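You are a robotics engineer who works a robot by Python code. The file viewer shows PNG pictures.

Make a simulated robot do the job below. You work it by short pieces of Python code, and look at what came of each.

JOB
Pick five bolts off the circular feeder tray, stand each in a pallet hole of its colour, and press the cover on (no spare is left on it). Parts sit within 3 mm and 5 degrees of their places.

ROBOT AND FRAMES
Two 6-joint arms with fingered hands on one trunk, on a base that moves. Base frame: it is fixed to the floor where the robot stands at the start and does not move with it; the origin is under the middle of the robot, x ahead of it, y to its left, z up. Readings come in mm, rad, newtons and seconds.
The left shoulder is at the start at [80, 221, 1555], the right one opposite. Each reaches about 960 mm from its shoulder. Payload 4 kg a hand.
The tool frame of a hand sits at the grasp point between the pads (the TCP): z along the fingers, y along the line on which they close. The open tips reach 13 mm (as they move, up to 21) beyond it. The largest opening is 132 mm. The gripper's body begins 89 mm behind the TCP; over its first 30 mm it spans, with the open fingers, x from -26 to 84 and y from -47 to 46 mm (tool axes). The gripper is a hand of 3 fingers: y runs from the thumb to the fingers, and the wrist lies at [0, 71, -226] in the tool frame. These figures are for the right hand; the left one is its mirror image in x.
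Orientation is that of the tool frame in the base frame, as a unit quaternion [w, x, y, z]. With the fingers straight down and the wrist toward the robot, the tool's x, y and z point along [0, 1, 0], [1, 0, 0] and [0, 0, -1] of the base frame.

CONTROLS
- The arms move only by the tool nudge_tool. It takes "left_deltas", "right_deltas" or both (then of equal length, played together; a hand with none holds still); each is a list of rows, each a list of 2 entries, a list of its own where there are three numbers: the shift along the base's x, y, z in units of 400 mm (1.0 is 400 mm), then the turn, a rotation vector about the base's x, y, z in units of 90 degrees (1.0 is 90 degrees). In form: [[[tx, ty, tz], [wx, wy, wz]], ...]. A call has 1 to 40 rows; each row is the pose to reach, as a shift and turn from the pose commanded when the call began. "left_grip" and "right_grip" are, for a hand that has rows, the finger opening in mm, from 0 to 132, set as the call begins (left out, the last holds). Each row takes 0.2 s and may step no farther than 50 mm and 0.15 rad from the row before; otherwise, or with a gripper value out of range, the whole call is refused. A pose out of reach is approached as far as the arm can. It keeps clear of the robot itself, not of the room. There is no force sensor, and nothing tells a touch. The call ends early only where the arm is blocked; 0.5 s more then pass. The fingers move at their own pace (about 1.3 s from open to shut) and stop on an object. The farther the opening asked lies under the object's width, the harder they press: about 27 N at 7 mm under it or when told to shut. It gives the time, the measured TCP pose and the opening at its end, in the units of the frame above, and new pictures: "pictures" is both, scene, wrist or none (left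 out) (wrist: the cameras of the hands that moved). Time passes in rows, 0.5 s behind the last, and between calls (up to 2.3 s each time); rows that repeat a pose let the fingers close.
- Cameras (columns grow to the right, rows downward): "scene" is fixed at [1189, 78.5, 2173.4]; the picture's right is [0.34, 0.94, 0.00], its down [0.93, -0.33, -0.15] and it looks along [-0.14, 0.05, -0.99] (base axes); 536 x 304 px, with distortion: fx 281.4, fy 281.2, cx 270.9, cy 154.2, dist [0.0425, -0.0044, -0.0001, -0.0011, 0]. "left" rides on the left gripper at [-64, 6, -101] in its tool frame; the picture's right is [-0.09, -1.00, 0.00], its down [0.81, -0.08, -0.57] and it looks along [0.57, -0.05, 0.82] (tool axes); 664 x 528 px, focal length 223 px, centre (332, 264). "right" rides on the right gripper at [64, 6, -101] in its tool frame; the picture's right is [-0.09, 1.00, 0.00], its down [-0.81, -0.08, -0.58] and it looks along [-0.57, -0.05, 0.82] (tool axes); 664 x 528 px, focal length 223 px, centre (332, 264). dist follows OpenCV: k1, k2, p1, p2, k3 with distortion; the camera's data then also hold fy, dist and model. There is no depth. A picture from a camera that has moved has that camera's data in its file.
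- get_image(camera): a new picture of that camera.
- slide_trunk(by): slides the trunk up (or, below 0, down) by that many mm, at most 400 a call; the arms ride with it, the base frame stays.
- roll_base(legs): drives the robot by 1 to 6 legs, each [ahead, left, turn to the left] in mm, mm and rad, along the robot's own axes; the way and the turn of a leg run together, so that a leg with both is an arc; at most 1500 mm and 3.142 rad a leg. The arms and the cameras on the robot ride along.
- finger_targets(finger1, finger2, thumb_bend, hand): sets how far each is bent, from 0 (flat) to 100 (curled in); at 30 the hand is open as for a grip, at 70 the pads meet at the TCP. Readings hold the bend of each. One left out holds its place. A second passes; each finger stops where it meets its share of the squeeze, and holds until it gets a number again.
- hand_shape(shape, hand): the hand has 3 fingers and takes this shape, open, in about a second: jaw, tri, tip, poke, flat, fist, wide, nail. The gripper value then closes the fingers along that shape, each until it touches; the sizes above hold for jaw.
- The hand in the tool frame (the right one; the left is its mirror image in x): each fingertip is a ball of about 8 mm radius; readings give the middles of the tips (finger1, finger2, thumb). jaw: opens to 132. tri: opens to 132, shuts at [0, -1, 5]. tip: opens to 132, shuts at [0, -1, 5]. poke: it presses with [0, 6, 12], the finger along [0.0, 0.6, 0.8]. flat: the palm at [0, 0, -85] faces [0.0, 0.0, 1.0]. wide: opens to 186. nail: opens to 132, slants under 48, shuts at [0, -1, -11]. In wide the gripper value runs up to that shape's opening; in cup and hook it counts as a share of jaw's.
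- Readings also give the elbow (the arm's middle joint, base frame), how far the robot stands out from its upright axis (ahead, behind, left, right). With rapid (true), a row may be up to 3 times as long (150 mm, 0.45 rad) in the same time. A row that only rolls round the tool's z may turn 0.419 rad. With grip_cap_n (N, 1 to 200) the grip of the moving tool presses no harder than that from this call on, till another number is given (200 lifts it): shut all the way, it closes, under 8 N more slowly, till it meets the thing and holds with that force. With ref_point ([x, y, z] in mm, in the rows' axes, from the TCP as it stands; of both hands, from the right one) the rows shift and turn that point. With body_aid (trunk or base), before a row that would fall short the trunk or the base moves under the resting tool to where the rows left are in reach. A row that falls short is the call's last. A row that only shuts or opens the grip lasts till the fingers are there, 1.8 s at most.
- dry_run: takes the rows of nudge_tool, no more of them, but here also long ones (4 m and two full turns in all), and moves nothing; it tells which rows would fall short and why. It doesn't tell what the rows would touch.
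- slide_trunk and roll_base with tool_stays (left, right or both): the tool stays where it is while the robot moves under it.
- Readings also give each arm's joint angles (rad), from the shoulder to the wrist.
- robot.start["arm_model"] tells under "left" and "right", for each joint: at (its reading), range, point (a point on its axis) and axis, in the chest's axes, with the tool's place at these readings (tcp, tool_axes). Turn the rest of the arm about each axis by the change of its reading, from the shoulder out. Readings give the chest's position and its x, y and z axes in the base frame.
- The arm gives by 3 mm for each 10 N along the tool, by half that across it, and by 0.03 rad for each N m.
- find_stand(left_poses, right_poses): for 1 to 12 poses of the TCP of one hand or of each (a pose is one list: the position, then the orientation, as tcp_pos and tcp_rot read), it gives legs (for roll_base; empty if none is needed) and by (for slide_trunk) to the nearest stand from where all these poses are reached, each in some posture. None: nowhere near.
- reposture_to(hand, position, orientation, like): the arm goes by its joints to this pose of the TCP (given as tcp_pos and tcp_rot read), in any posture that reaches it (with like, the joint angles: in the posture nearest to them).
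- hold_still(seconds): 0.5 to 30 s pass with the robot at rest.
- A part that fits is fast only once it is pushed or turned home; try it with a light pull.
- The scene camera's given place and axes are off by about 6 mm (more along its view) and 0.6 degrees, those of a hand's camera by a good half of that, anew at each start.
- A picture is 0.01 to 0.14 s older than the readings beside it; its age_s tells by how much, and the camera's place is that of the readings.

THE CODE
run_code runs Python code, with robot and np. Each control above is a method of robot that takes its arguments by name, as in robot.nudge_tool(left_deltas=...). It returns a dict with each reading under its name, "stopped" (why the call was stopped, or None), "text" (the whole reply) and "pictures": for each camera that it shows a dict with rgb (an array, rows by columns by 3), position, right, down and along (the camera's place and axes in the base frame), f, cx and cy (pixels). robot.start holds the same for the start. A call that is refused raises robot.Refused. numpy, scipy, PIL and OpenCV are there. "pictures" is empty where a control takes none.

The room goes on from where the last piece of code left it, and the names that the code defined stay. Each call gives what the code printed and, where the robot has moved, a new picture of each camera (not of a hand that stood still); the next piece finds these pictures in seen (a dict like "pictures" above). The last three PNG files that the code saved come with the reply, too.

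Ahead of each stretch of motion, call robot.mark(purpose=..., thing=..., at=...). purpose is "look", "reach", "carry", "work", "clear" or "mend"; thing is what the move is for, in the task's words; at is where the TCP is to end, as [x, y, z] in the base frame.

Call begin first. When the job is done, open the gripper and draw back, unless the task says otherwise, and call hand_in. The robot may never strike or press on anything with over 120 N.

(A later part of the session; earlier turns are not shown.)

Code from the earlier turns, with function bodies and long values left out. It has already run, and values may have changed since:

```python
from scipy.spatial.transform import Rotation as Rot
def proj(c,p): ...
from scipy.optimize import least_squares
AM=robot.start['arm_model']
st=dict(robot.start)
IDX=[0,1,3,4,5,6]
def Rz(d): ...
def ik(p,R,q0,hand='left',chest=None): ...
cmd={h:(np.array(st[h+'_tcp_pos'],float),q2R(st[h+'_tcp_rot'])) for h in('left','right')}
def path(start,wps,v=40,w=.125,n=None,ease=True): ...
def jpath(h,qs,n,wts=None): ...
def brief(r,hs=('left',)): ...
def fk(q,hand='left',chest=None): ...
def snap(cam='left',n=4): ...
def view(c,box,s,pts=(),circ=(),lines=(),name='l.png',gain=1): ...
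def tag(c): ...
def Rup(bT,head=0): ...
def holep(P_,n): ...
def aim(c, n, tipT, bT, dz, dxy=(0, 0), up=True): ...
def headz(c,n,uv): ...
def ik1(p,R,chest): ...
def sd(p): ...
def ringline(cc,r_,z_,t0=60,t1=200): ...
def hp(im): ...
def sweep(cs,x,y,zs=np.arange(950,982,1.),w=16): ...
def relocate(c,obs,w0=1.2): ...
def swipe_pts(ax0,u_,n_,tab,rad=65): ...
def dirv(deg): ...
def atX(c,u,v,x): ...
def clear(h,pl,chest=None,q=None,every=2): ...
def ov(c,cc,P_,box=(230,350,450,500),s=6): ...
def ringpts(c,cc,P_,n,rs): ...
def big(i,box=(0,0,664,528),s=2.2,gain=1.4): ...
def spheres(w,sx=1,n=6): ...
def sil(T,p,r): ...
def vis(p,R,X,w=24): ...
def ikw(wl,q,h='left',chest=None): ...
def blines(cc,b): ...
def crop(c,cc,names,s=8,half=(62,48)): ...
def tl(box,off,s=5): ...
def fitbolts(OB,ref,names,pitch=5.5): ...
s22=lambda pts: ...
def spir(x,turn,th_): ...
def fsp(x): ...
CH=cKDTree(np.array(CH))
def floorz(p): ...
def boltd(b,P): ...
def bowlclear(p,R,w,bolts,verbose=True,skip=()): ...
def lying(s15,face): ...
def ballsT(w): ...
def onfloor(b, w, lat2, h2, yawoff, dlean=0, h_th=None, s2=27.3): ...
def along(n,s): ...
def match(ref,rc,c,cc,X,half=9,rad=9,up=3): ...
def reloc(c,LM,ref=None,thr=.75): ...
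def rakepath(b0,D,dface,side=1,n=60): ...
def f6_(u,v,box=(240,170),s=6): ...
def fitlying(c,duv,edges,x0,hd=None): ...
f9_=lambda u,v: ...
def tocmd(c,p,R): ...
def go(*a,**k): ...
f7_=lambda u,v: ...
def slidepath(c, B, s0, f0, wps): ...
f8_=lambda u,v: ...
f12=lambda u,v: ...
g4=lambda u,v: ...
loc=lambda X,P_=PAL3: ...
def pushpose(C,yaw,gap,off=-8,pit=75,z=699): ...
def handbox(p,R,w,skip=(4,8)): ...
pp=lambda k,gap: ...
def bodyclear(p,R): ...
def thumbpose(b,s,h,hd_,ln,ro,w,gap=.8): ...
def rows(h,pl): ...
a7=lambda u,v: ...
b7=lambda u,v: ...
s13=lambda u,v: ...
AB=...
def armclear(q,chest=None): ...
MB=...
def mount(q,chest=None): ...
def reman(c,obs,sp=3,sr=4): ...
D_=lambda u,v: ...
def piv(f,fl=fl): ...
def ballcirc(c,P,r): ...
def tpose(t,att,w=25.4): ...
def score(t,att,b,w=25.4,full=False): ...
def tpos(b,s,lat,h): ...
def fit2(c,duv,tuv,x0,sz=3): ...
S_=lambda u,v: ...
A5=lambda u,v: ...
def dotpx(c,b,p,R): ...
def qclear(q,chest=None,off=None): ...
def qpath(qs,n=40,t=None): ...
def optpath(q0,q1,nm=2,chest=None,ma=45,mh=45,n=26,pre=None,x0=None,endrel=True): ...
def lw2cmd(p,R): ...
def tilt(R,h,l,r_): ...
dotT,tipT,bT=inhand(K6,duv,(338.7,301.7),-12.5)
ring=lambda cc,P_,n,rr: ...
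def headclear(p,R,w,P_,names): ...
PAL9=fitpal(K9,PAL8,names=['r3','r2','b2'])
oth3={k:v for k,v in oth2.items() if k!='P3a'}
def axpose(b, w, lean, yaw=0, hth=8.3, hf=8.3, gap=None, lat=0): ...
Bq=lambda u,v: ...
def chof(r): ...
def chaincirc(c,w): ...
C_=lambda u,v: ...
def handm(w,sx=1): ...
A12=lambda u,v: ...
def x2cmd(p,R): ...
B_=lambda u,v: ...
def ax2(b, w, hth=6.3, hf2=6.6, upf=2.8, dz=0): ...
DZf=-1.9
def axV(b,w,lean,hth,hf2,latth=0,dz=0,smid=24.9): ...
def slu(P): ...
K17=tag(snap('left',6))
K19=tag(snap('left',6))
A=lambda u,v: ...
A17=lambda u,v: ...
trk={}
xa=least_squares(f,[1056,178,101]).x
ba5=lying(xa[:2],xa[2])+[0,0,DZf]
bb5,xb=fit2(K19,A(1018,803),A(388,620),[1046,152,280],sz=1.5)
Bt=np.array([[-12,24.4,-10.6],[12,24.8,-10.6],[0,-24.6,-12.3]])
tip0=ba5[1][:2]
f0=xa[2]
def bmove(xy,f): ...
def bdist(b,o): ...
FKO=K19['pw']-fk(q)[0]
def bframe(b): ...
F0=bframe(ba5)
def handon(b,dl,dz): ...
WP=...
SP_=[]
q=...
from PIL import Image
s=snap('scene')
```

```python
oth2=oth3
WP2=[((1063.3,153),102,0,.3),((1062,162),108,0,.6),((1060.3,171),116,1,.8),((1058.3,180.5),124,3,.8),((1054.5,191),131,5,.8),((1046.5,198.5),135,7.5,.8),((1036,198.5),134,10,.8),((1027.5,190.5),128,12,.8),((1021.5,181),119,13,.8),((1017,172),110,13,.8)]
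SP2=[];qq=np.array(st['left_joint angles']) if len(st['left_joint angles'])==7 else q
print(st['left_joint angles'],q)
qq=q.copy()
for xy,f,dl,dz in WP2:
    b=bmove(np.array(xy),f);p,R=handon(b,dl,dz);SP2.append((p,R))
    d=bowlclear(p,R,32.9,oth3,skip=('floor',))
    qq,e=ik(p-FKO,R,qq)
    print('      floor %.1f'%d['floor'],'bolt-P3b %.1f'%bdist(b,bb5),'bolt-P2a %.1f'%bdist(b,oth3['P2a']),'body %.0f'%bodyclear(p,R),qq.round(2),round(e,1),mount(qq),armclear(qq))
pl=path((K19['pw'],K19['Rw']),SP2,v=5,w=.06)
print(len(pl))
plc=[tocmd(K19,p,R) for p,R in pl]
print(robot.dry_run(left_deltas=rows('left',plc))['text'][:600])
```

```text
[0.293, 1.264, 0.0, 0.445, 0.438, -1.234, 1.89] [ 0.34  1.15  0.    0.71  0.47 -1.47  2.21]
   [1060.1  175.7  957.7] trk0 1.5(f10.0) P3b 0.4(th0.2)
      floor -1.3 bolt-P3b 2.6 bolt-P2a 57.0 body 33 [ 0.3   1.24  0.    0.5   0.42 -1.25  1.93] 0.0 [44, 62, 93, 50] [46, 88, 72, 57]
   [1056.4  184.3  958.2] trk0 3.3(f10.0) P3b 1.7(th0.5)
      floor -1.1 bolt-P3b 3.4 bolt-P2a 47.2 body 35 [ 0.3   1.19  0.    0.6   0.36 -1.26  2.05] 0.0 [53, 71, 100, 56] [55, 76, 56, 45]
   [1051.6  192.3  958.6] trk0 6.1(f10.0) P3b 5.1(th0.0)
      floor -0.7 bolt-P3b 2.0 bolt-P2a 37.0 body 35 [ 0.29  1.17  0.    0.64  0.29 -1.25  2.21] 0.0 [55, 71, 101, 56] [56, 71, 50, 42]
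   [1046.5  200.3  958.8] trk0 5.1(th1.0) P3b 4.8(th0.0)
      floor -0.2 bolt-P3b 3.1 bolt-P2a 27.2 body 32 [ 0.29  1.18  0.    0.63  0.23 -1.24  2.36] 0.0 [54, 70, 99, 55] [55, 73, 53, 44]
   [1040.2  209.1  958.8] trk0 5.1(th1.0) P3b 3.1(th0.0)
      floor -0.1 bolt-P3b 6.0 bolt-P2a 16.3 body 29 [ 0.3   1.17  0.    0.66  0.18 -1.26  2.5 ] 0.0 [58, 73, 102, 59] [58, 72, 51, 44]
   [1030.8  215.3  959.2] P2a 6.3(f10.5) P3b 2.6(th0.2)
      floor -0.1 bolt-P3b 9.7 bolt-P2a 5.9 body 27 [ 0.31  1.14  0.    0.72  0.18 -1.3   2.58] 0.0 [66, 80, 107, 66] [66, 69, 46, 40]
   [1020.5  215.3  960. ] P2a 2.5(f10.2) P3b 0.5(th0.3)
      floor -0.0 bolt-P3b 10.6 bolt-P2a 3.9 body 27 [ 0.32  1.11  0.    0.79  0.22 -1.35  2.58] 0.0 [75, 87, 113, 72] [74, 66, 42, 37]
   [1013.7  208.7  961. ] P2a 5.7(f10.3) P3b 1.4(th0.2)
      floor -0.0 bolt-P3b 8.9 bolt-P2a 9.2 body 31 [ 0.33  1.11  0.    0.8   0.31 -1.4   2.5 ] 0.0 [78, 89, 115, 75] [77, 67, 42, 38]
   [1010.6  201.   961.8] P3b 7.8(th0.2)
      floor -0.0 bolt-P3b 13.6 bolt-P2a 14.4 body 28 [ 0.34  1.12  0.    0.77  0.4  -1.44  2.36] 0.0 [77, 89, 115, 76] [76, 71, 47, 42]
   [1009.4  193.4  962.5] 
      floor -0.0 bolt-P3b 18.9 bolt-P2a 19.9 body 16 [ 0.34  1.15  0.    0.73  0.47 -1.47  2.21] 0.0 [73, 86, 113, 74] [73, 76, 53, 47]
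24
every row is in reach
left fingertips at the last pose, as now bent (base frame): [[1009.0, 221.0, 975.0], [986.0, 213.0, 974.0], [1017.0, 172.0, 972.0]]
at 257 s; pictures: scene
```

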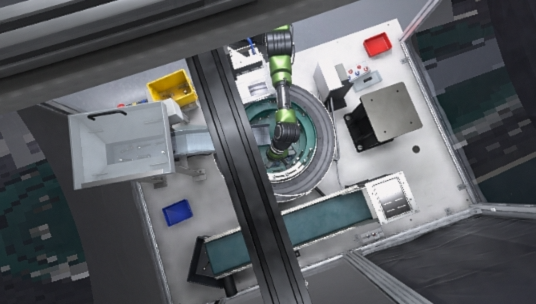

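```python
robot.mark(purpose='mend',thing='red bolt',at=[float(x) for x in SP2[-1][0]])
plc_all=plc
r=go(pl=plc_all[:11],pictures='wrist')
brief(r)
K20=tag(snap())
Image.fromarray(K20['rgb']).resize((1328,1056),Image.LANCZOS).save('a.png')
print(pl[10][0])
```

```text
t 259.5 stopped None chest [116.1, 233.3, 1251.4] [110.4, 234.8, -0.544]
left [1037.4  208.   959.7] err [-2.6 -1.8  0.8] rot err deg [-0.44 -0.35 -0.11] w 31.3 q [0.298, 1.152, 0.0, 0.693, 0.183, -1.262, 2.498] tips [[-11.4, 23.3, -11.0], [12.2, 24.9, -9.9], [0.4, -23.5, -12.0]]
t 259.5 stopped None chest [116.1, 233.3, 1251.4] [110.4, 234.8, -0.544]
left [1037.4  208.   959.7] err [-2.6 -1.8  0.8] rot err deg [-0.44 -0.35 -0.11] w 31.3 q [0.298, 1.152, 0.0, 0.693, 0.183, -1.262, 2.498] tips [[-11.4, 23.3, -11.0], [12.2, 24.9, -9.9], [0.4, -23.5, -12.0]]
[1040.64  208.61  958.83]
at 260 s; pictures: scene, left, a.png
```

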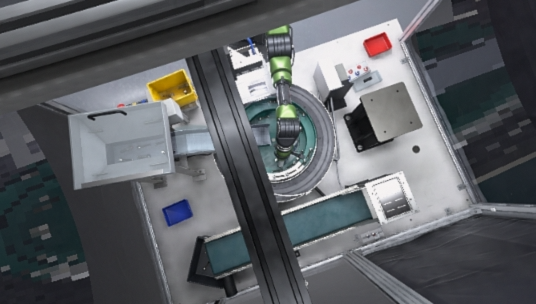

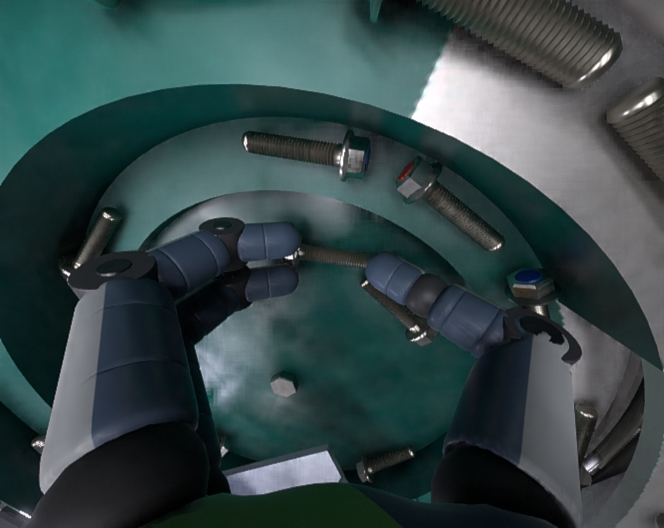

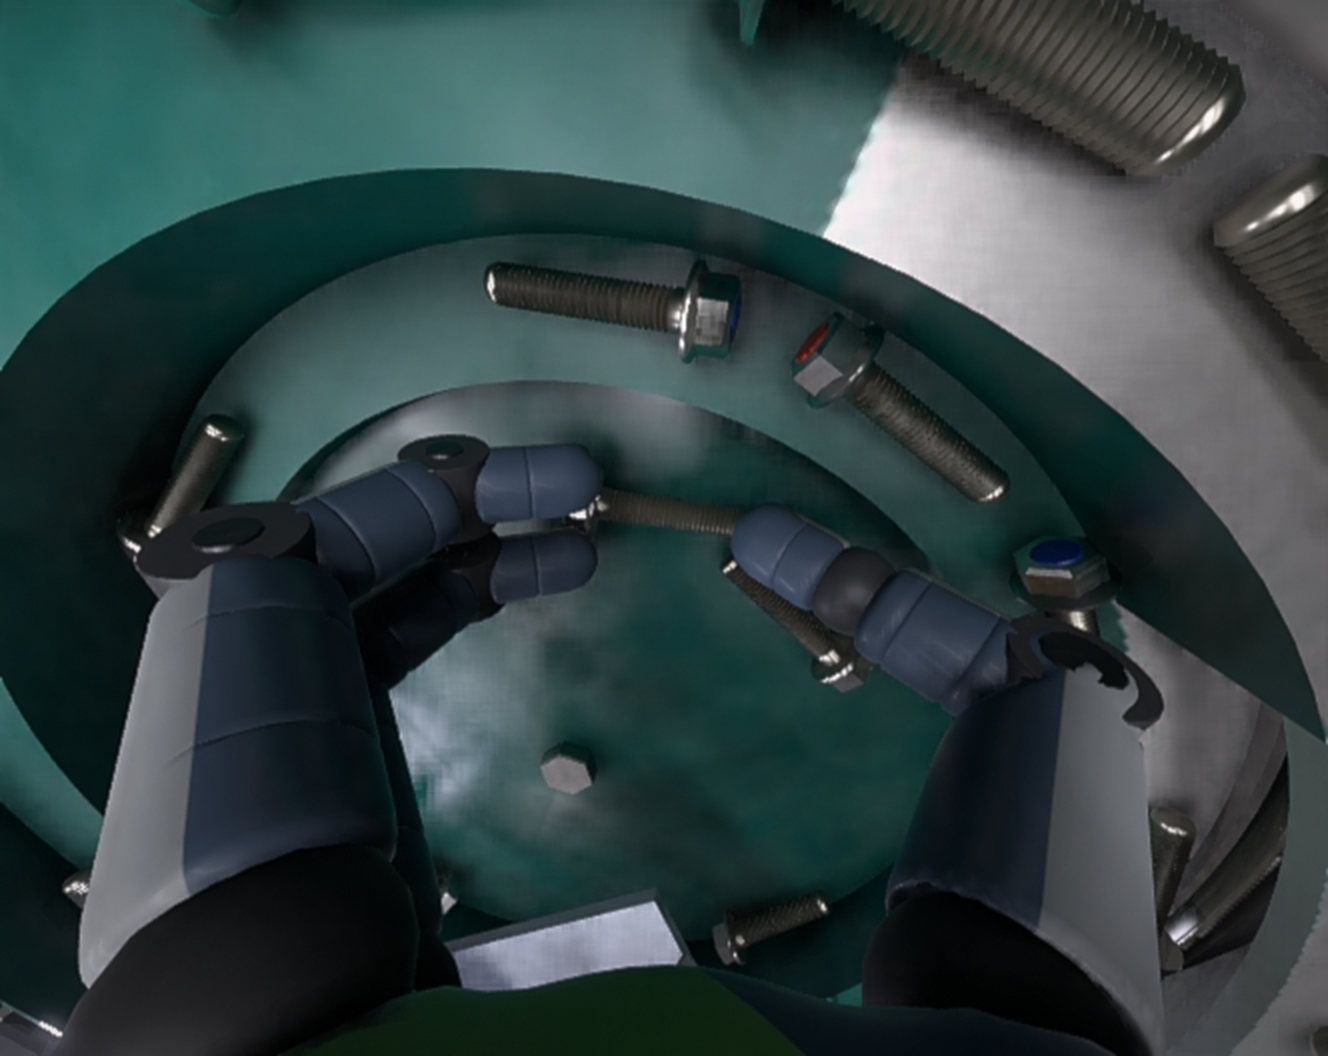

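```python
print(list(trk.keys()) if isinstance(trk,dict) else trk)
try:
    print(reloc(K20,trk,ref=K17))
except Exception as e: print('err',e)
print(K20['tcp'],K19['tcp'],K19['pw'],cmd['left'][0])
cc=K20['cc']
view(K20,(240,170,460,400),5,pts=[proj(cc,np.array([960,160.5,974.]))[0]],lines=blines(cc,bb5)+blines(cc,bmove(np.array([1054.5,191]),131)),name='a.png',gain=1.3);
```

```text
['tA', 'tB', 'tC', 'tD', 'tE', 'tF', 'nut']
shift [ 1.4 -2.7 -2.2  0.  -2.1 -9.3] [('tB', 0.77, 1.9), ('tE', 0.82, 0.5), ('nut', 0.91, 0.2)]
[1039.2   207.1   958.64]
[1037.82  209.46  960.94] [1059.78  172.29  958.67] [1061.76  170.72  957.34] [1040.02  209.77  958.95]
at 260 s; pictures: a.png
```

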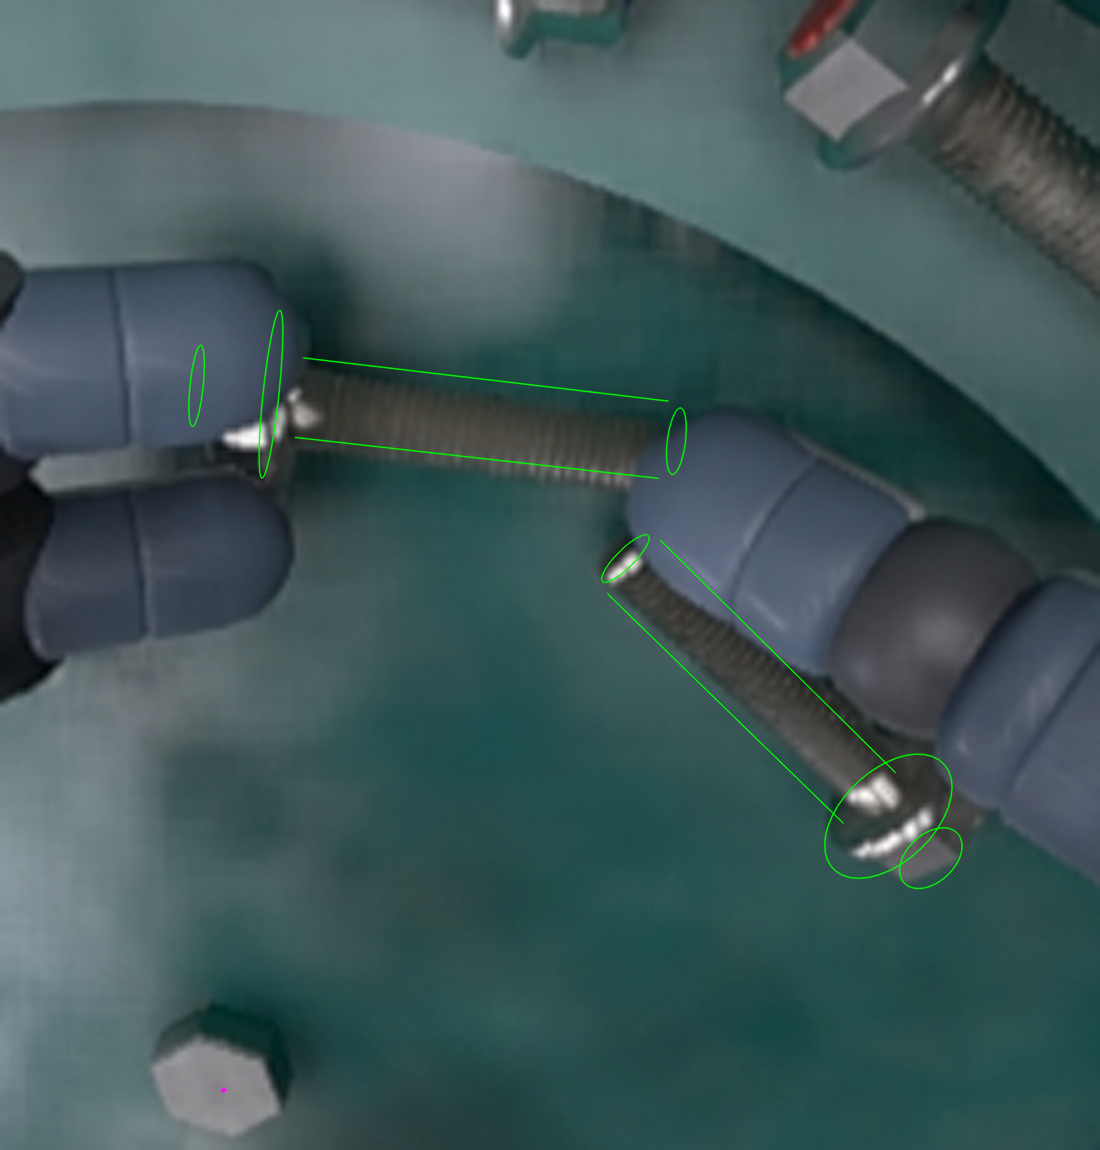

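```python
rest=plc_all[11:]
n=len(rest)
rest=[(p+np.array([.8,1.2,-.4])*min(1,(i+1)/2)*(1 if i<n-5 else (n-1-i)/4)+np.array([0,0,-.4])*(0 if i<n-5 else 1-(n-1-i)/4),R) for i,(p,R) in enumerate(rest)]
r=go(pl=rest,pictures='none')
K21=tag(snap())
Image.fromarray(K21['rgb']).resize((1328,1056),Image.LANCZOS).save('a.png')
print(reloc(K21,trk,ref=K17),pl[-1][0])
```

```text
t 262.5 stopped None chest [116.2, 233.6, 1251.4] [110.4, 234.8, -0.544]
left [1006.9  197.1  961.7] err [-1.9  2.6 -0.5] rot err deg [ 0.18  0.16 -0.  ] w 30.9 q [0.335, 1.14, 0.0, 0.733, 0.466, -1.477, 2.215] tips [[-11.9, 25.5, -11.0], [12.1, 23.1, -11.6], [0.4, -23.5, -12.0]]
shift [ -0.8  -0.9  -0.6  -3.9 -17.9   1.8] [('tB', 0.92, 0.3), ('tE', 0.87, 4.3), ('tF', 0.77, 1.7), ('nut', 0.92, 0.6)]
[1007.65  194.96  961.57] [1009.43  193.39  962.47]
at 263 s; pictures: scene, left, a.png
```

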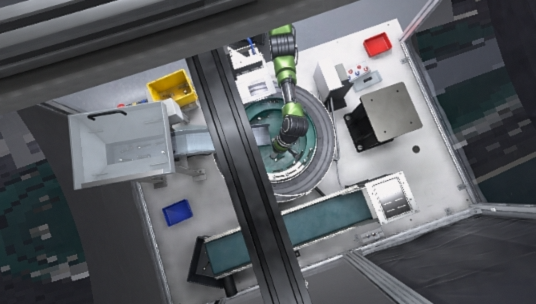

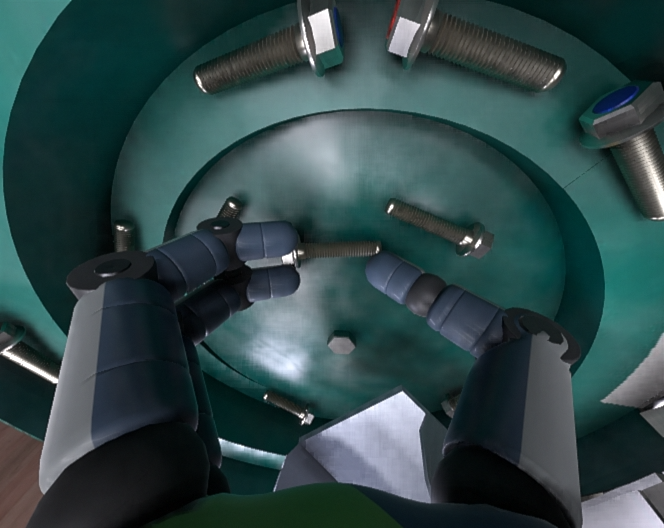

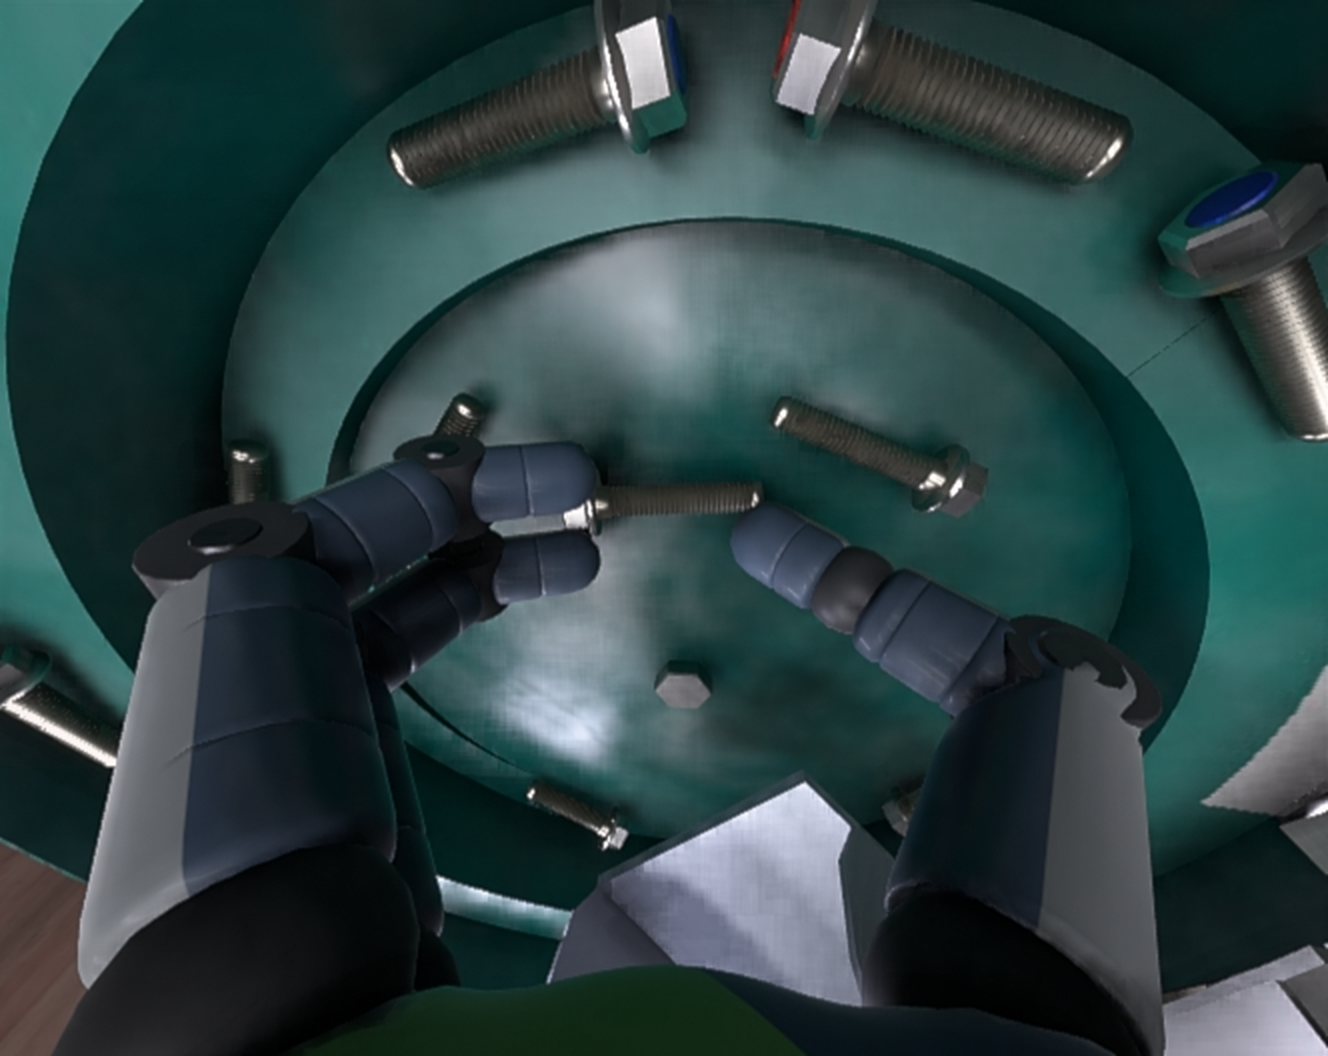

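```python
cc=K21['cc']
view(K21,(200,170,510,370),4,pts=[proj(cc,np.array([960,160.5,974.]))[0]],lines=blines(cc,bb5)+blines(cc,oth3['P2a'])+blines(cc,bmove(np.array([1017,172]),110)),name='a.png',gain=1.3)
view(K21,(260,215,400,295),9,name='b.png',gain=1.3);
```

```text
at 263 s; pictures: a.png, b.png
```

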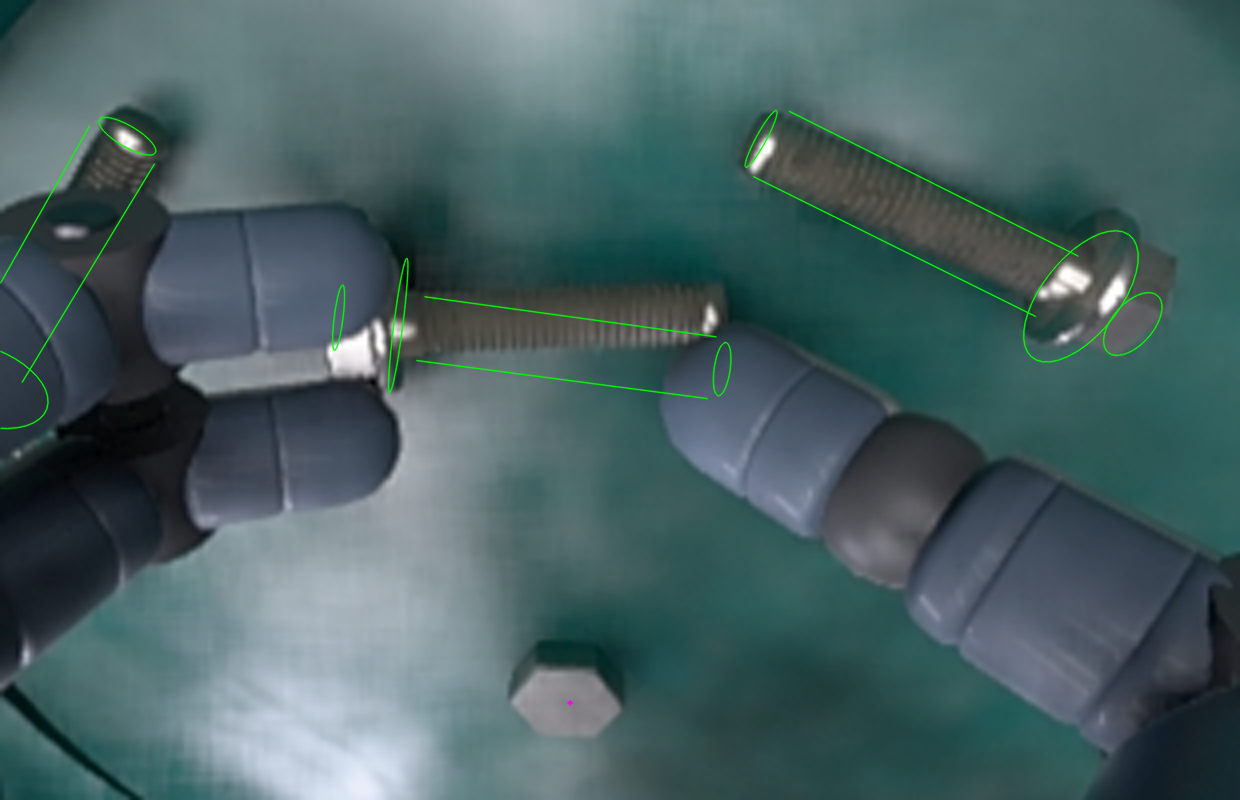

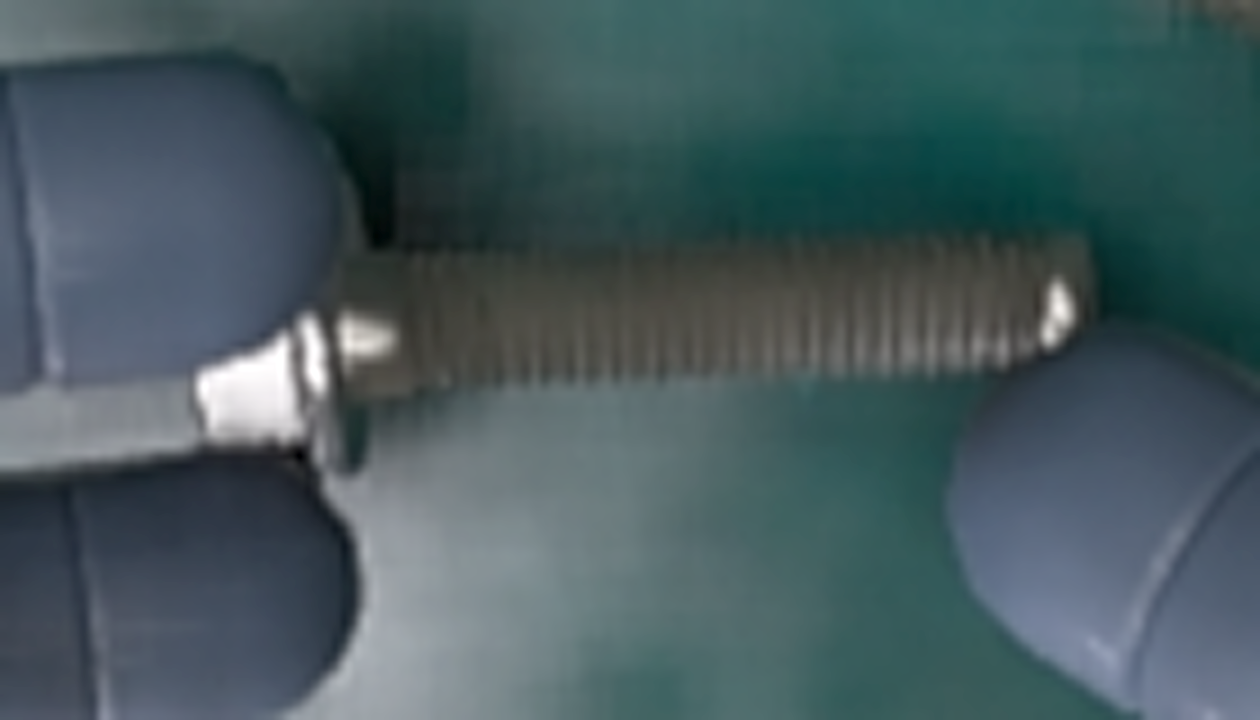

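```python
ba6,x6=fit2(K21,(281.5,251.8),(381,248),[1008,204,120])
print(ba6)
view(K21,(260,215,400,295),9,lines=blines(K21['cc'],ba6),name='b.png',gain=1.3);
print(AM['left']['range'])
q=np.array(st['left_joint angles'])
for dx,dy,f in [(0,0,x6[2]),(5,5,x6[2]),(10,5,x6[2]),(10,0,x6[2])]:
    b=lying(x6[:2]+[dx,dy],f)
    p,R,att=onfloor(b,20,18.3,6.5,-4,1,7,27)
    d=bowlclear(p,R,20,oth3,skip=('floor',))
    for q7 in(2.9,-2.3):
        q0=q.copy();q0[6]=q7
        qq,e=ik(p-FKO,R,q0)
        print(att,'body %.0f'%bodyclear(p,R),qq.round(2),round(e,1),mount(qq),armclear(qq))
print(CH.data.min(0),CH.data.max(0))
```

```text
bolt [1007.1  204.8  120.7   -0.3] [-0.   0.   0.   0.  -0.1]
[[ 999.46  217.64  971.69]
 [1023.97  176.32  966.65]]
[[-1.8675, 1.8675], [-1.15192, 2.16421], [0.0, 0.0], [0.03491, 2.56563], [-2.86234, 2.86234], [-2.00713, 2.00713], [-3.00197, 3.00197]]
   [1006.3  203.2  958.8] trk0 7.2(th1.2) trk1 4.4(th2.0)
(np.float64(116.7), np.float64(-0.4), np.float64(-8.6)) body 33 [ 0.42  1.36  0.    0.22  0.28 -1.06  3.  ] 155.9 [81, 92, 111, 91] [85, 144, 134, 107]
(np.float64(116.7), np.float64(-0.4), np.float64(-8.6)) body 33 [ 0.26  1.19  0.    0.64 -0.37 -1.42 -2.42] 0.0 [43, 59, 88, 42] [42, 67, 49, 45]
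   [1011.3  208.1  958. ] trk0 2.7(th1.2) trk1 -2.7(th2.0)
(np.float64(116.7), np.float64(-0.2), np.float64(-8.7)) body 31 [ 0.43  1.36  0.    0.22  0.29 -1.05  3.  ] 153.6 [85, 96, 115, 95] [89, 145, 135, 108]
(np.float64(116.7), np.float64(-0.2), np.float64(-8.7)) body 31 [ 0.27  1.21  0.    0.6  -0.36 -1.4  -2.42] 0.0 [42, 59, 88, 44] [42, 75, 57, 50]
   [1016.3  208.2  957.6] trk0 -0.3(th1.0) trk1 -6.8(th2.0)
(np.float64(116.7), np.float64(-0.4), np.float64(-8.7)) body 29 [ 0.43  1.36  0.    0.22  0.29 -1.04  3.  ] 153.0 [85, 96, 115, 96] [89, 145, 135, 108]
(np.float64(116.7), np.float64(-0.4), np.float64(-8.7)) body 29 [ 0.28  1.25  0.    0.51 -0.37 -1.35 -2.4 ] 0.0 [34, 52, 82, 38] [35, 86, 72, 60]
   [1016.2  203.3  958. ] trk0 1.7(th1.0) trk1 -3.9(th2.0)
(np.float64(116.7), np.float64(-0.9), np.float64(-8.8)) body 34 [ 0.42  1.36  0.    0.22  0.28 -1.04  3.  ] 154.5 [82, 92, 112, 92] [85, 144, 134, 107]
(np.float64(116.7), np.float64(-0.9), np.float64(-8.8)) body 34 [ 0.27  1.28  0.    0.45 -0.38 -1.34 -2.39] 0.0 [25, 43, 75, 31] [26, 93, 81, 67]
[ 882.34   28.94 1006.4 ] [ 986.5   158.91 1078.6 ]
at 263 s; pictures: b.png
```

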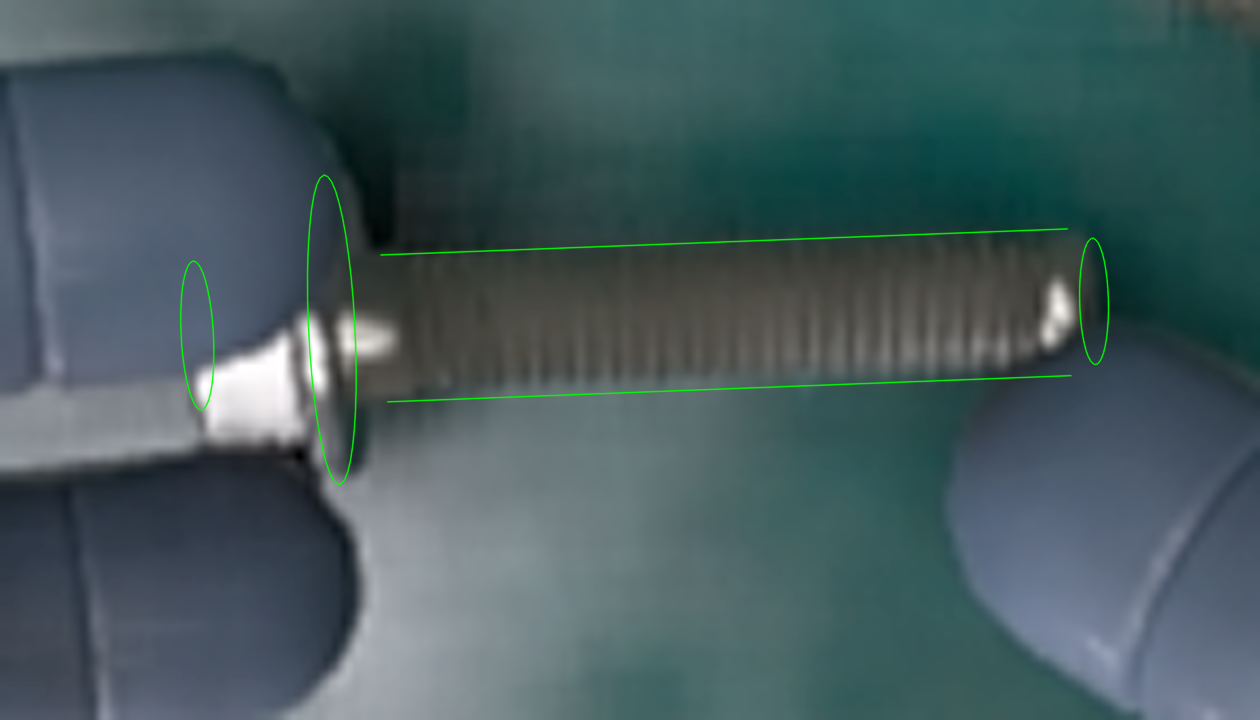

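```python
q=np.array(st['left_joint angles'])
pf,Rf,pts=fk(q)
print('FKO now',K21['pw']-pf,np.degrees(Rot.from_matrix(K21['Rw']@Rf.T).as_rotvec()),'wrist in tool',Rf.T@(pts[5]-pf),Rf.T@(pts[6]-pf))
q2=q.copy();q2[6]+=.5;p2,R2,_=fk(q2);print('j7 axis in tool',Rf.T@Rot.from_matrix(R2@Rf.T).as_rotvec()/.5,p2-pf)
FKO=K21['pw']-pf
pP,RP,att=onfloor(ba6,20,18.3,6.5,-4,1,7,27)
print(bowlclear(pP,RP,20,oth3))
def hclear(p,R,w):
    d=bowlclear(p,R,w,{**oth3,'me':ba6},verbose=False);d['body']=bodyclear(p,R);k=min(d,key=d.get);return k,round(float(d[k]),1),round(float(d['chute'])),round(float(d['body']))
for up in(50,70):
    qa,e=ik(K21['pw']+[0,8,up]-FKO,K21['Rw'],q)
    q0=q.copy();q0[6]=-2.4
    qb,e2=ik(pP+[0,5,up]-FKO,RP,q0)
    print(up,qa.round(2),qb.round(2),e,e2)
    for s in np.linspace(0,1,13):
        qq=qa*(1-s)+qb*s;p,R,_=fk(qq);p=p+FKO
        print('  ',p.round(0),R[:,2].round(2),hclear(p,R,24),mount(qq),armclear(qq))
```

```text
FKO now [ 7.06 -2.13 -4.48] [-0.13 -0.93  0.17] wrist in tool [  -0.03   70.67 -225.59] [   0.     25.64 -171.97]
j7 axis in tool [ 0.    0.64 -0.77] [-36.81 -25.46   4.35]
   [1006.3  203.2  958.8] floor -1.5(f20.0) trk0 7.2(th1.2) trk1 4.4(th2.0)
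{'floor': np.float64(-1.5), 'chute': np.float64(15.176516272881791), 'trk0': np.float64(7.206435066817848), 'trk1': np.float64(4.3691227294255555), 'wall': np.float64(33.54804614251279), 'nut': np.float64(11.032226158414282), 'P2a': np.float64(29.039985291233904), 'P3b': np.float64(23.103853937966285), 'S1': np.float64(109.47160223717414), 'S4': np.float64(78.1999953508301)}
50 [ 0.35  1.17  0.    0.81  0.47 -1.57  2.25] [ 0.27  1.24  0.    0.68 -0.36 -1.5  -2.46] 8.426493735139576e-12 1.4919002560897896e-12
   [1008.  203. 1012.] [ 0.02  0.1  -0.99] ('chute', 36.0, 36, 45) [64, 74, 95, 65] [62, 84, 63, 69]
   [1045.  222. 1017.] [ 0.27  0.22 -0.94] ('trk1', 25.3, 47, 46) [61, 71, 92, 62] [59, 84, 63, 69]
   [1081.  229. 1031.] [ 0.5   0.26 -0.82] ('trk1', 22.4, 56, 54) [57, 68, 89, 58] [55, 83, 63, 69]
   [1111.  224. 1048.] [ 0.7   0.21 -0.68] ('trk1', 22.8, 64, 68) [54, 65, 86, 55] [52, 83, 63, 69]
   [1131.  208. 1065.] [ 0.83  0.08 -0.55] ('wall', 24.0, 71, 70) [51, 62, 84, 52] [49, 83, 63, 69]
   [1140.  184. 1077.] [ 0.88 -0.11 -0.46] ('wall', 28.6, 77, 65) [48, 59, 81, 49] [45, 83, 63, 70]
   [1137.  158. 1080.] [ 0.85 -0.31 -0.44] ('wall', 31.5, 81, 51) [45, 56, 78, 46] [42, 82, 64, 70]
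   [1123.  136. 1074.] [ 0.74 -0.48 -0.48] ('body', 27.0, 85, 27) [41, 53, 76, 42] [39, 82, 64, 71]
   [1101.  124. 1061.] [ 0.57 -0.59 -0.57] ('trk1', 30.2, 86, 31) [38, 50, 73, 39] [35, 82, 64, 71]
   [1075.  124. 1043.] [ 0.37 -0.6  -0.71] ('trk1', 32.4, 55, 48) [35, 47, 70, 36] [32, 82, 65, 72]
   [1047.  140. 1025.] [ 0.17 -0.51 -0.84] ('chute', 17.6, 18, 63) [32, 44, 68, 33] [29, 82, 66, 73]
   [1023.  169. 1012.] [-0.01 -0.32 -0.95] ('chute', 9.9, 10, 68) [29, 41, 65, 29] [25, 82, 66, 74]
   [1006.  208. 1009.] [-0.14 -0.06 -0.99] ('trk1', 29.0, 35, 67) [25, 38, 63, 26] [22, 83, 67, 74]
70 [ 0.35  1.2   0.    0.81  0.47 -1.59  2.26] [ 0.27  1.27  0.    0.67 -0.36 -1.53 -2.47] 5.450628720713876e-13 7.337288712961857e-12
   [1008.  203. 1032.] [ 0.02  0.1  -0.99] ('chute', 41.8, 42, 62) [57, 67, 85, 60] [55, 90, 71, 79]
   [1045.  222. 1037.] [ 0.27  0.22 -0.94] ('trk1', 41.2, 53, 60) [54, 64, 82, 56] [52, 90, 71, 79]
   [1081.  229. 1051.] [ 0.5   0.26 -0.82] ('trk1', 38.4, 62, 66) [51, 61, 80, 53] [48, 90, 71, 80]
   [1111.  224. 1068.] [ 0.7   0.21 -0.68] ('wall', 38.8, 69, 78) [48, 57, 77, 50] [45, 90, 72, 80]
   [1131.  208. 1085.] [ 0.83  0.08 -0.55] ('wall', 41.7, 77, 85) [44, 54, 74, 47] [42, 90, 72, 81]
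   [1141.  184. 1097.] [ 0.88 -0.11 -0.46] ('wall', 47.6, 83, 79) [41, 51, 71, 43] [38, 90, 72, 81]
   [1138.  158. 1100.] [ 0.85 -0.31 -0.43] ('wall', 49.9, 88, 69) [38, 48, 68, 40] [35, 90, 73, 82]
   [1124.  136. 1095.] [ 0.74 -0.48 -0.47] ('body', 42.8, 92, 43) [35, 45, 65, 37] [31, 90, 73, 83]
   [1102.  124. 1081.] [ 0.57 -0.59 -0.57] ('body', 44.1, 96, 44) [32, 42, 63, 34] [28, 90, 74, 84]
   [1075.  124. 1063.] [ 0.37 -0.6  -0.71] ('trk1', 46.3, 65, 62) [28, 39, 60, 30] [25, 90, 75, 85]
   [1048.  140. 1045.] [ 0.17 -0.51 -0.84] ('chute', 25.9, 26, 80) [25, 36, 57, 27] [21, 90, 75, 86]
   [1023.  169. 1032.] [-0.01 -0.32 -0.95] ('chute', 18.4, 18, 85) [22, 33, 54, 24] [18, 90, 76, 87]
   [1006.  208. 1029.] [-0.14 -0.06 -0.99] ('chute', 40.9, 41, 82) [19, 30, 52, 20] [15, 90, 77, 88]
at 263 s; pictures: none, as the robot has not moved
```

```python
import time
qa,e=ik(K21['pw']+[0,4,30]-FKO,K21['Rw'],q)
q0=q.copy();q0[6]=-2.4
pHov=pP+[0,3,32]
qb,e2=ik(pHov-FKO,RP,q0)
def cl(qq,w=24):
    p,R,_=fk(qq);p=p+FKO
    d=bowlclear(p,R,w,{},verbose=False)
    return p,R,min(d['trk0'],d['trk1'])-10,min(d['chute'],d['wall'],bodyclear(p,R)),d['floor'],min(mount(qq)),min(armclear(qq))
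def mountf(q):
    pts=fk(q)[2];s=np.linspace(0,1,25)[:,None];P=np.vstack([pts[3]*(1-s)+pts[4]*s,pts[4]*(1-s)+pts[5]*s])
    return min(np.linalg.norm(np.maximum(np.maximum(np.array(lo)-P,P-np.array(hi)),0),axis=1).min()-52 for lo,hi in MB+AB[:1])
nm=3;base=np.array([qa+(qb-qa)*(i+1)/(nm+1) for i in range(nm)])
def mk(x):
    M=base.copy();M[:,IDX]+=x.reshape(nm,6);return [qa,*M,qb]
def f(x,n=21):
    Q=qpath(mk(x),n);out=[];P=[];Rs=[]
    for i,qq in enumerate(Q):
        p,R,_=fk(qq);p=p+FKO;P.append(p);Rs.append(R);d=bowlclear(p,R,24,{},verbose=False);k=min(1,.3+min(i,n-1-i)/4)
        out+=[3*max(0,36*k-min(d['trk0'],d['trk1'])),3*max(0,32*k-d['chute']),3*max(0,30-min(d['wall'],bodyclear(p,R))),3*max(0,25-d['floor']),3*max(0,32-mountf(qq)),300*max(0,abs(qq[5])-1.88),300*max(0,.5-qq[3])]
    P=np.array(P);dr=[Rot.from_matrix(Rs[i+1]@Rs[i].T).magnitude() for i in range(n-1)]
    return np.r_[out,np.linalg.norm(np.diff(P,axis=0),axis=1)*.6,np.array(dr)*40,np.diff(Q,axis=0).ravel()*60,np.diff(P,2,axis=0).ravel()*.8]
t0=time.time();s=least_squares(f,np.zeros(nm*6),diff_step=1e-3,x_scale=.1,max_nfev=25);print(time.time()-t0)
QW=mk(s.x)
for qq in qpath(QW,17):
    o=cl(qq);print(qq.round(2),o[0].round(0),o[1][:,2].round(2),np.round(o[2:]))
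```

```text
23.49863362312317
[ 0.34  1.15  0.    0.8   0.46 -1.53  2.24] [1008.  199.  992.] [ 0.02  0.1  -0.99] [33. 28. 29. 68. 55.]
[ 0.33  1.17  0.    0.79  0.45 -1.57  2.01] [1023.  205. 1007.] [ 0.15  0.17 -0.97] [28. 32. 45. 60. 57.]
[ 0.33  1.19  0.    0.79  0.42 -1.61  1.76] [1041.  210. 1021.] [ 0.29  0.21 -0.93] [26. 32. 58. 53. 51.]
[ 0.32  1.2   0.    0.79  0.38 -1.66  1.5 ] [1058.  213. 1034.] [ 0.43  0.22 -0.88] [28. 32. 69. 50. 47.]
[ 0.32  1.2   0.    0.79  0.35 -1.7   1.22] [1072.  212. 1043.] [ 0.55  0.18 -0.81] [29. 31. 76. 48. 46.]
[ 0.32  1.2   0.    0.8   0.29 -1.76  0.92] [1082.  211. 1048.] [ 0.65  0.11 -0.75] [31. 33. 78. 50. 47.]
[ 0.33  1.19  0.    0.82  0.23 -1.82  0.6 ] [1087.  208. 1051.] [ 0.71  0.01 -0.7 ] [29. 40. 72. 54. 51.]
[ 0.34  1.18  0.    0.84  0.16 -1.87  0.27] [1086.  204. 1052.] [ 0.73 -0.12 -0.67] [29. 43. 69. 59. 56.]
[ 0.35  1.17  0.    0.87  0.09 -1.89 -0.05] [1083.  197. 1055.] [ 0.71 -0.26 -0.65] [32. 49. 70. 63. 60.]
[ 0.36  1.16  0.    0.89  0.05 -1.88 -0.36] [1078.  190. 1060.] [ 0.66 -0.4  -0.64] [37. 59. 75. 67. 61.]
[ 0.37  1.15  0.    0.92  0.   -1.86 -0.66] [1069.  187. 1065.] [ 0.58 -0.5  -0.64] [38. 64. 82. 72. 62.]
[ 0.38  1.15  0.    0.95 -0.04 -1.84 -0.96] [1057.  188. 1066.] [ 0.47 -0.58 -0.67] [34. 52. 89. 75. 64.]
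[ 0.38  1.14  0.    0.96 -0.09 -1.81 -1.26] [1042.  192. 1061.] [ 0.34 -0.6  -0.73] [33. 42. 89. 77. 64.]
[ 0.37  1.15  0.    0.93 -0.15 -1.76 -1.56] [1028.  197. 1048.] [ 0.2  -0.56 -0.8 ] [30. 36. 79. 73. 63.]
[ 0.35  1.17  0.    0.87 -0.22 -1.69 -1.86] [1017.  199. 1030.] [ 0.06 -0.46 -0.89] [22. 31. 64. 63. 61.]
[ 0.31  1.19  0.    0.78 -0.29 -1.59 -2.15] [1010.  201. 1009.] [-0.06 -0.29 -0.96] [13. 29. 47. 48. 45.]
[ 0.27  1.22  0.    0.67 -0.37 -1.47 -2.44] [1006.  206.  991.] [-0.14 -0.06 -0.99] [ 5. 26. 31. 31. 28.]
at 263 s; pictures: none, as the robot has not moved
```

```python
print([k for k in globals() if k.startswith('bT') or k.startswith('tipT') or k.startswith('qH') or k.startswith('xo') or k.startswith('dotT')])
print(bT,tipT,dotT)
hr2=holep(PAL9,'r2');print(hr2)
RH=Rup(bT,17);pH=hr2+[0,0,21]-RH@tipT
qH,e=ik(pH-np.array([3,0,0]),RH,[1.71,.1,0,1.37,1.38,-1.55,-.1]);print(pH,qH.round(2),e)
qL,e=ik(pP+[-2,8,45]-FKO,RP,qb);print(qL.round(2))
t0=time.time();QC,xC=optpath(qL,qH,nm=3);print(time.time()-t0)
for qq in qpath(QC,21):
    a,ia,h,ih,p,R=qclear(qq);print(qq.round(2),p.round(0),'z',R[:,2].round(2),'bolt',(R@bT).round(2),round(a),ia,round(h),ih,min(mount(qq)),min(armclear(qq)))
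```

```text
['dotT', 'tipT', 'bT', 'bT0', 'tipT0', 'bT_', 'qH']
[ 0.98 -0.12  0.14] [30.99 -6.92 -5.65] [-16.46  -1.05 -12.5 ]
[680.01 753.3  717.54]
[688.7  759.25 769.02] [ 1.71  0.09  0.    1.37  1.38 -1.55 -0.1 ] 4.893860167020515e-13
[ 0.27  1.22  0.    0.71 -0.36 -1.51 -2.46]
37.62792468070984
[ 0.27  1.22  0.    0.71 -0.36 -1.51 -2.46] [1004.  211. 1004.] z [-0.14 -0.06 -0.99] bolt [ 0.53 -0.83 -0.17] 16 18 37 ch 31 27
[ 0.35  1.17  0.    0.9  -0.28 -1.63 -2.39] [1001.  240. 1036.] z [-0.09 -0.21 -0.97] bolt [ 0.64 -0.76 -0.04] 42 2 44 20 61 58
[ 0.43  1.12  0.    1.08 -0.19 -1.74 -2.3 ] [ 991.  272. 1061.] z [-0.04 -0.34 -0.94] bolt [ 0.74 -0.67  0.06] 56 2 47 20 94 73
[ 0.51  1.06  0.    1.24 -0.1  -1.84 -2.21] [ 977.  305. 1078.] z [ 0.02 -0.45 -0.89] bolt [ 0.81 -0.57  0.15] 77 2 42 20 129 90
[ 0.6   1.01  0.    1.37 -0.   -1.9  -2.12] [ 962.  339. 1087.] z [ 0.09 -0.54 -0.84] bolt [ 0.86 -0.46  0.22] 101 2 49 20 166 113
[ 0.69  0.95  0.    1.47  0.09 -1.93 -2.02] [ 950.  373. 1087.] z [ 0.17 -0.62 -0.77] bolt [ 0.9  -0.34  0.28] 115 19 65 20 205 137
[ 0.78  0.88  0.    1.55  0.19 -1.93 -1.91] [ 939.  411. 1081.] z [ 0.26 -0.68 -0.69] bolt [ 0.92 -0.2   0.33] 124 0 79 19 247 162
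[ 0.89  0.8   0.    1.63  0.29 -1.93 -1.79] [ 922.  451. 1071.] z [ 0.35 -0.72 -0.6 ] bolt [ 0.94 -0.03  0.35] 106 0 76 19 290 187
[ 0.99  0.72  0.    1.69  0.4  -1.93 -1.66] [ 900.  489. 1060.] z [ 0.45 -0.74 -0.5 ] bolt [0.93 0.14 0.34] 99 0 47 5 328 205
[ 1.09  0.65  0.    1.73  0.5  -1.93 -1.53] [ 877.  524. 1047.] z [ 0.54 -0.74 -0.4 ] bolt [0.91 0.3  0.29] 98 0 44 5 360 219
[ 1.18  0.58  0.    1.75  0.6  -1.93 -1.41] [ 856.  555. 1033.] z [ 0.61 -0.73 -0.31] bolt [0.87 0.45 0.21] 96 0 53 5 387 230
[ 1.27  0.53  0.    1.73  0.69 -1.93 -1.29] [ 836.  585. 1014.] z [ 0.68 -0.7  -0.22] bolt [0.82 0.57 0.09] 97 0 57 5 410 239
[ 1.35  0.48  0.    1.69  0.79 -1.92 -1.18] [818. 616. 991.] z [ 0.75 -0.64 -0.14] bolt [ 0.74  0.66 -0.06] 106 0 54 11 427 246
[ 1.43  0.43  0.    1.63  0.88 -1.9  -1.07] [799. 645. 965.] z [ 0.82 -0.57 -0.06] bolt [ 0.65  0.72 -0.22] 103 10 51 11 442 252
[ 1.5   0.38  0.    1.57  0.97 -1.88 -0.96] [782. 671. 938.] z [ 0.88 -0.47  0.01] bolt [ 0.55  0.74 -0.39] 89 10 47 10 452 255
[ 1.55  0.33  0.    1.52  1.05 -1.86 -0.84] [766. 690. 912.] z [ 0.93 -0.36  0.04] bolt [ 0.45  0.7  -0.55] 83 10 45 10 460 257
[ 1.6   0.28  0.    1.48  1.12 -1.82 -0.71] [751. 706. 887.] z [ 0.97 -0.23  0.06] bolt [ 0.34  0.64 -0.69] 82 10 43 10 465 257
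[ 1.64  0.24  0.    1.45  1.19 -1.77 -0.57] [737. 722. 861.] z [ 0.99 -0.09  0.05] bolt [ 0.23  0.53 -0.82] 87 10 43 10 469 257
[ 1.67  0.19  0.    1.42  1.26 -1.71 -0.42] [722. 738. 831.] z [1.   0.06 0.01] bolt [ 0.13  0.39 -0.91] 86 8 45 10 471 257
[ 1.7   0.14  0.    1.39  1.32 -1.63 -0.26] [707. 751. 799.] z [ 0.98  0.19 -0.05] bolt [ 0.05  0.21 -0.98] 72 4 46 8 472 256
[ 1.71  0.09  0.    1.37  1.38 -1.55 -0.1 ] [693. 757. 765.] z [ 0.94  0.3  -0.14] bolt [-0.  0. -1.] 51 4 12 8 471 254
at 263 s; pictures: none, as the robot has not moved
```

```python
plw,Qw=jpath('left',QW,36)
dR0=Rot.from_matrix(cmd['left'][1]@fk(q)[1].T).as_rotvec();dp0=cmd['left'][0]-K21['pw'];print(dp0,np.degrees(dR0))
lift=[(cmd['left'][0]+np.array([0,.4*k/3,k]),cmd['left'][1]) for k in(3,9,18,28)]
plA=lift+[(p+FKO+dp0*max(0,1-i/8),Rot.from_rotvec(dR0*max(0,1-i/8)).as_matrix()@R) for i,(p,R) in enumerate(plw)]
prev=cmd['left'];mx=[0,0]
for p,R in plA:
    mx=[max(mx[0],np.linalg.norm(p-prev[0])),max(mx[1],Rot.from_matrix(R@prev[1].T).magnitude())];prev=(p,R)
print(len(plA),mx,plA[3][0],plA[4][0],plA[-1][0])
rw=rows('left',plA);print(np.round([r_[1] for r_ in rw[::4]],2))
print(robot.dry_run(left_deltas=rw)['text'][:800])
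```

```text
left step load 0.9513213591029454
[ 1.16 -0.41  0.62] [-0.17 -0.03  0.12]
40 [np.float64(12.462022244607047), 0.13828934108864382] [1008.81  198.28  990.19] [1013.04  200.1   996.52] [1006.3   206.21  990.79]
[[ 0.    0.    0.  ]
 [ 0.01 -0.03 -0.04]
 [ 0.14 -0.17 -0.33]
 [ 0.26 -0.28 -0.65]
 [ 0.36 -0.34 -0.98]
 [ 0.43 -0.41 -1.32]
 [ 0.5  -0.5  -1.65]
 [ 0.54 -0.53 -2.  ]
 [ 0.48 -0.47 -2.38]
 [ 0.26 -0.3  -2.76]]
every row is in reach
left fingertips at the last pose, as now bent (base frame): [[979.0, 207.0, 1004.0], [991.0, 187.0, 1004.0], [1028.0, 219.0, 998.0]]
at 263 s; pictures: scene
```

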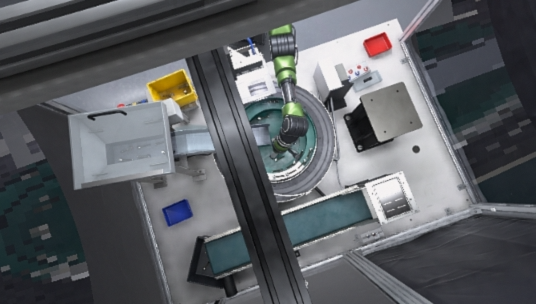

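```python
robot.mark(purpose='reach',thing='red bolt',at=[float(x) for x in pP])
r=go(pl=plA,pictures='none')
K22=tag(snap())
Image.fromarray(K22['rgb']).resize((1328,1056),Image.LANCZOS).save('a.png')
print(K22['tcp'],Qw[-1].round(2))
```

```text
t 271.2 stopped None chest [116.3, 233.0, 1250.9] [110.4, 234.8, -0.544]
left [1004.3  206.3  989.7] err [-2.   0.1 -1.1] rot err deg [0.14 0.13 0.01] w 31.5 q [0.265, 1.206, 0.0, 0.688, -0.368, -1.482, -2.443] tips [[-12.4, 24.2, -9.8], [11.7, 24.2, -10.8], [-0.3, -24.3, -12.5]]
[1003.58  206.63  991.24] [ 0.27  1.22  0.    0.67 -0.37 -1.47 -2.44]
at 271 s; pictures: scene, left, a.png
```

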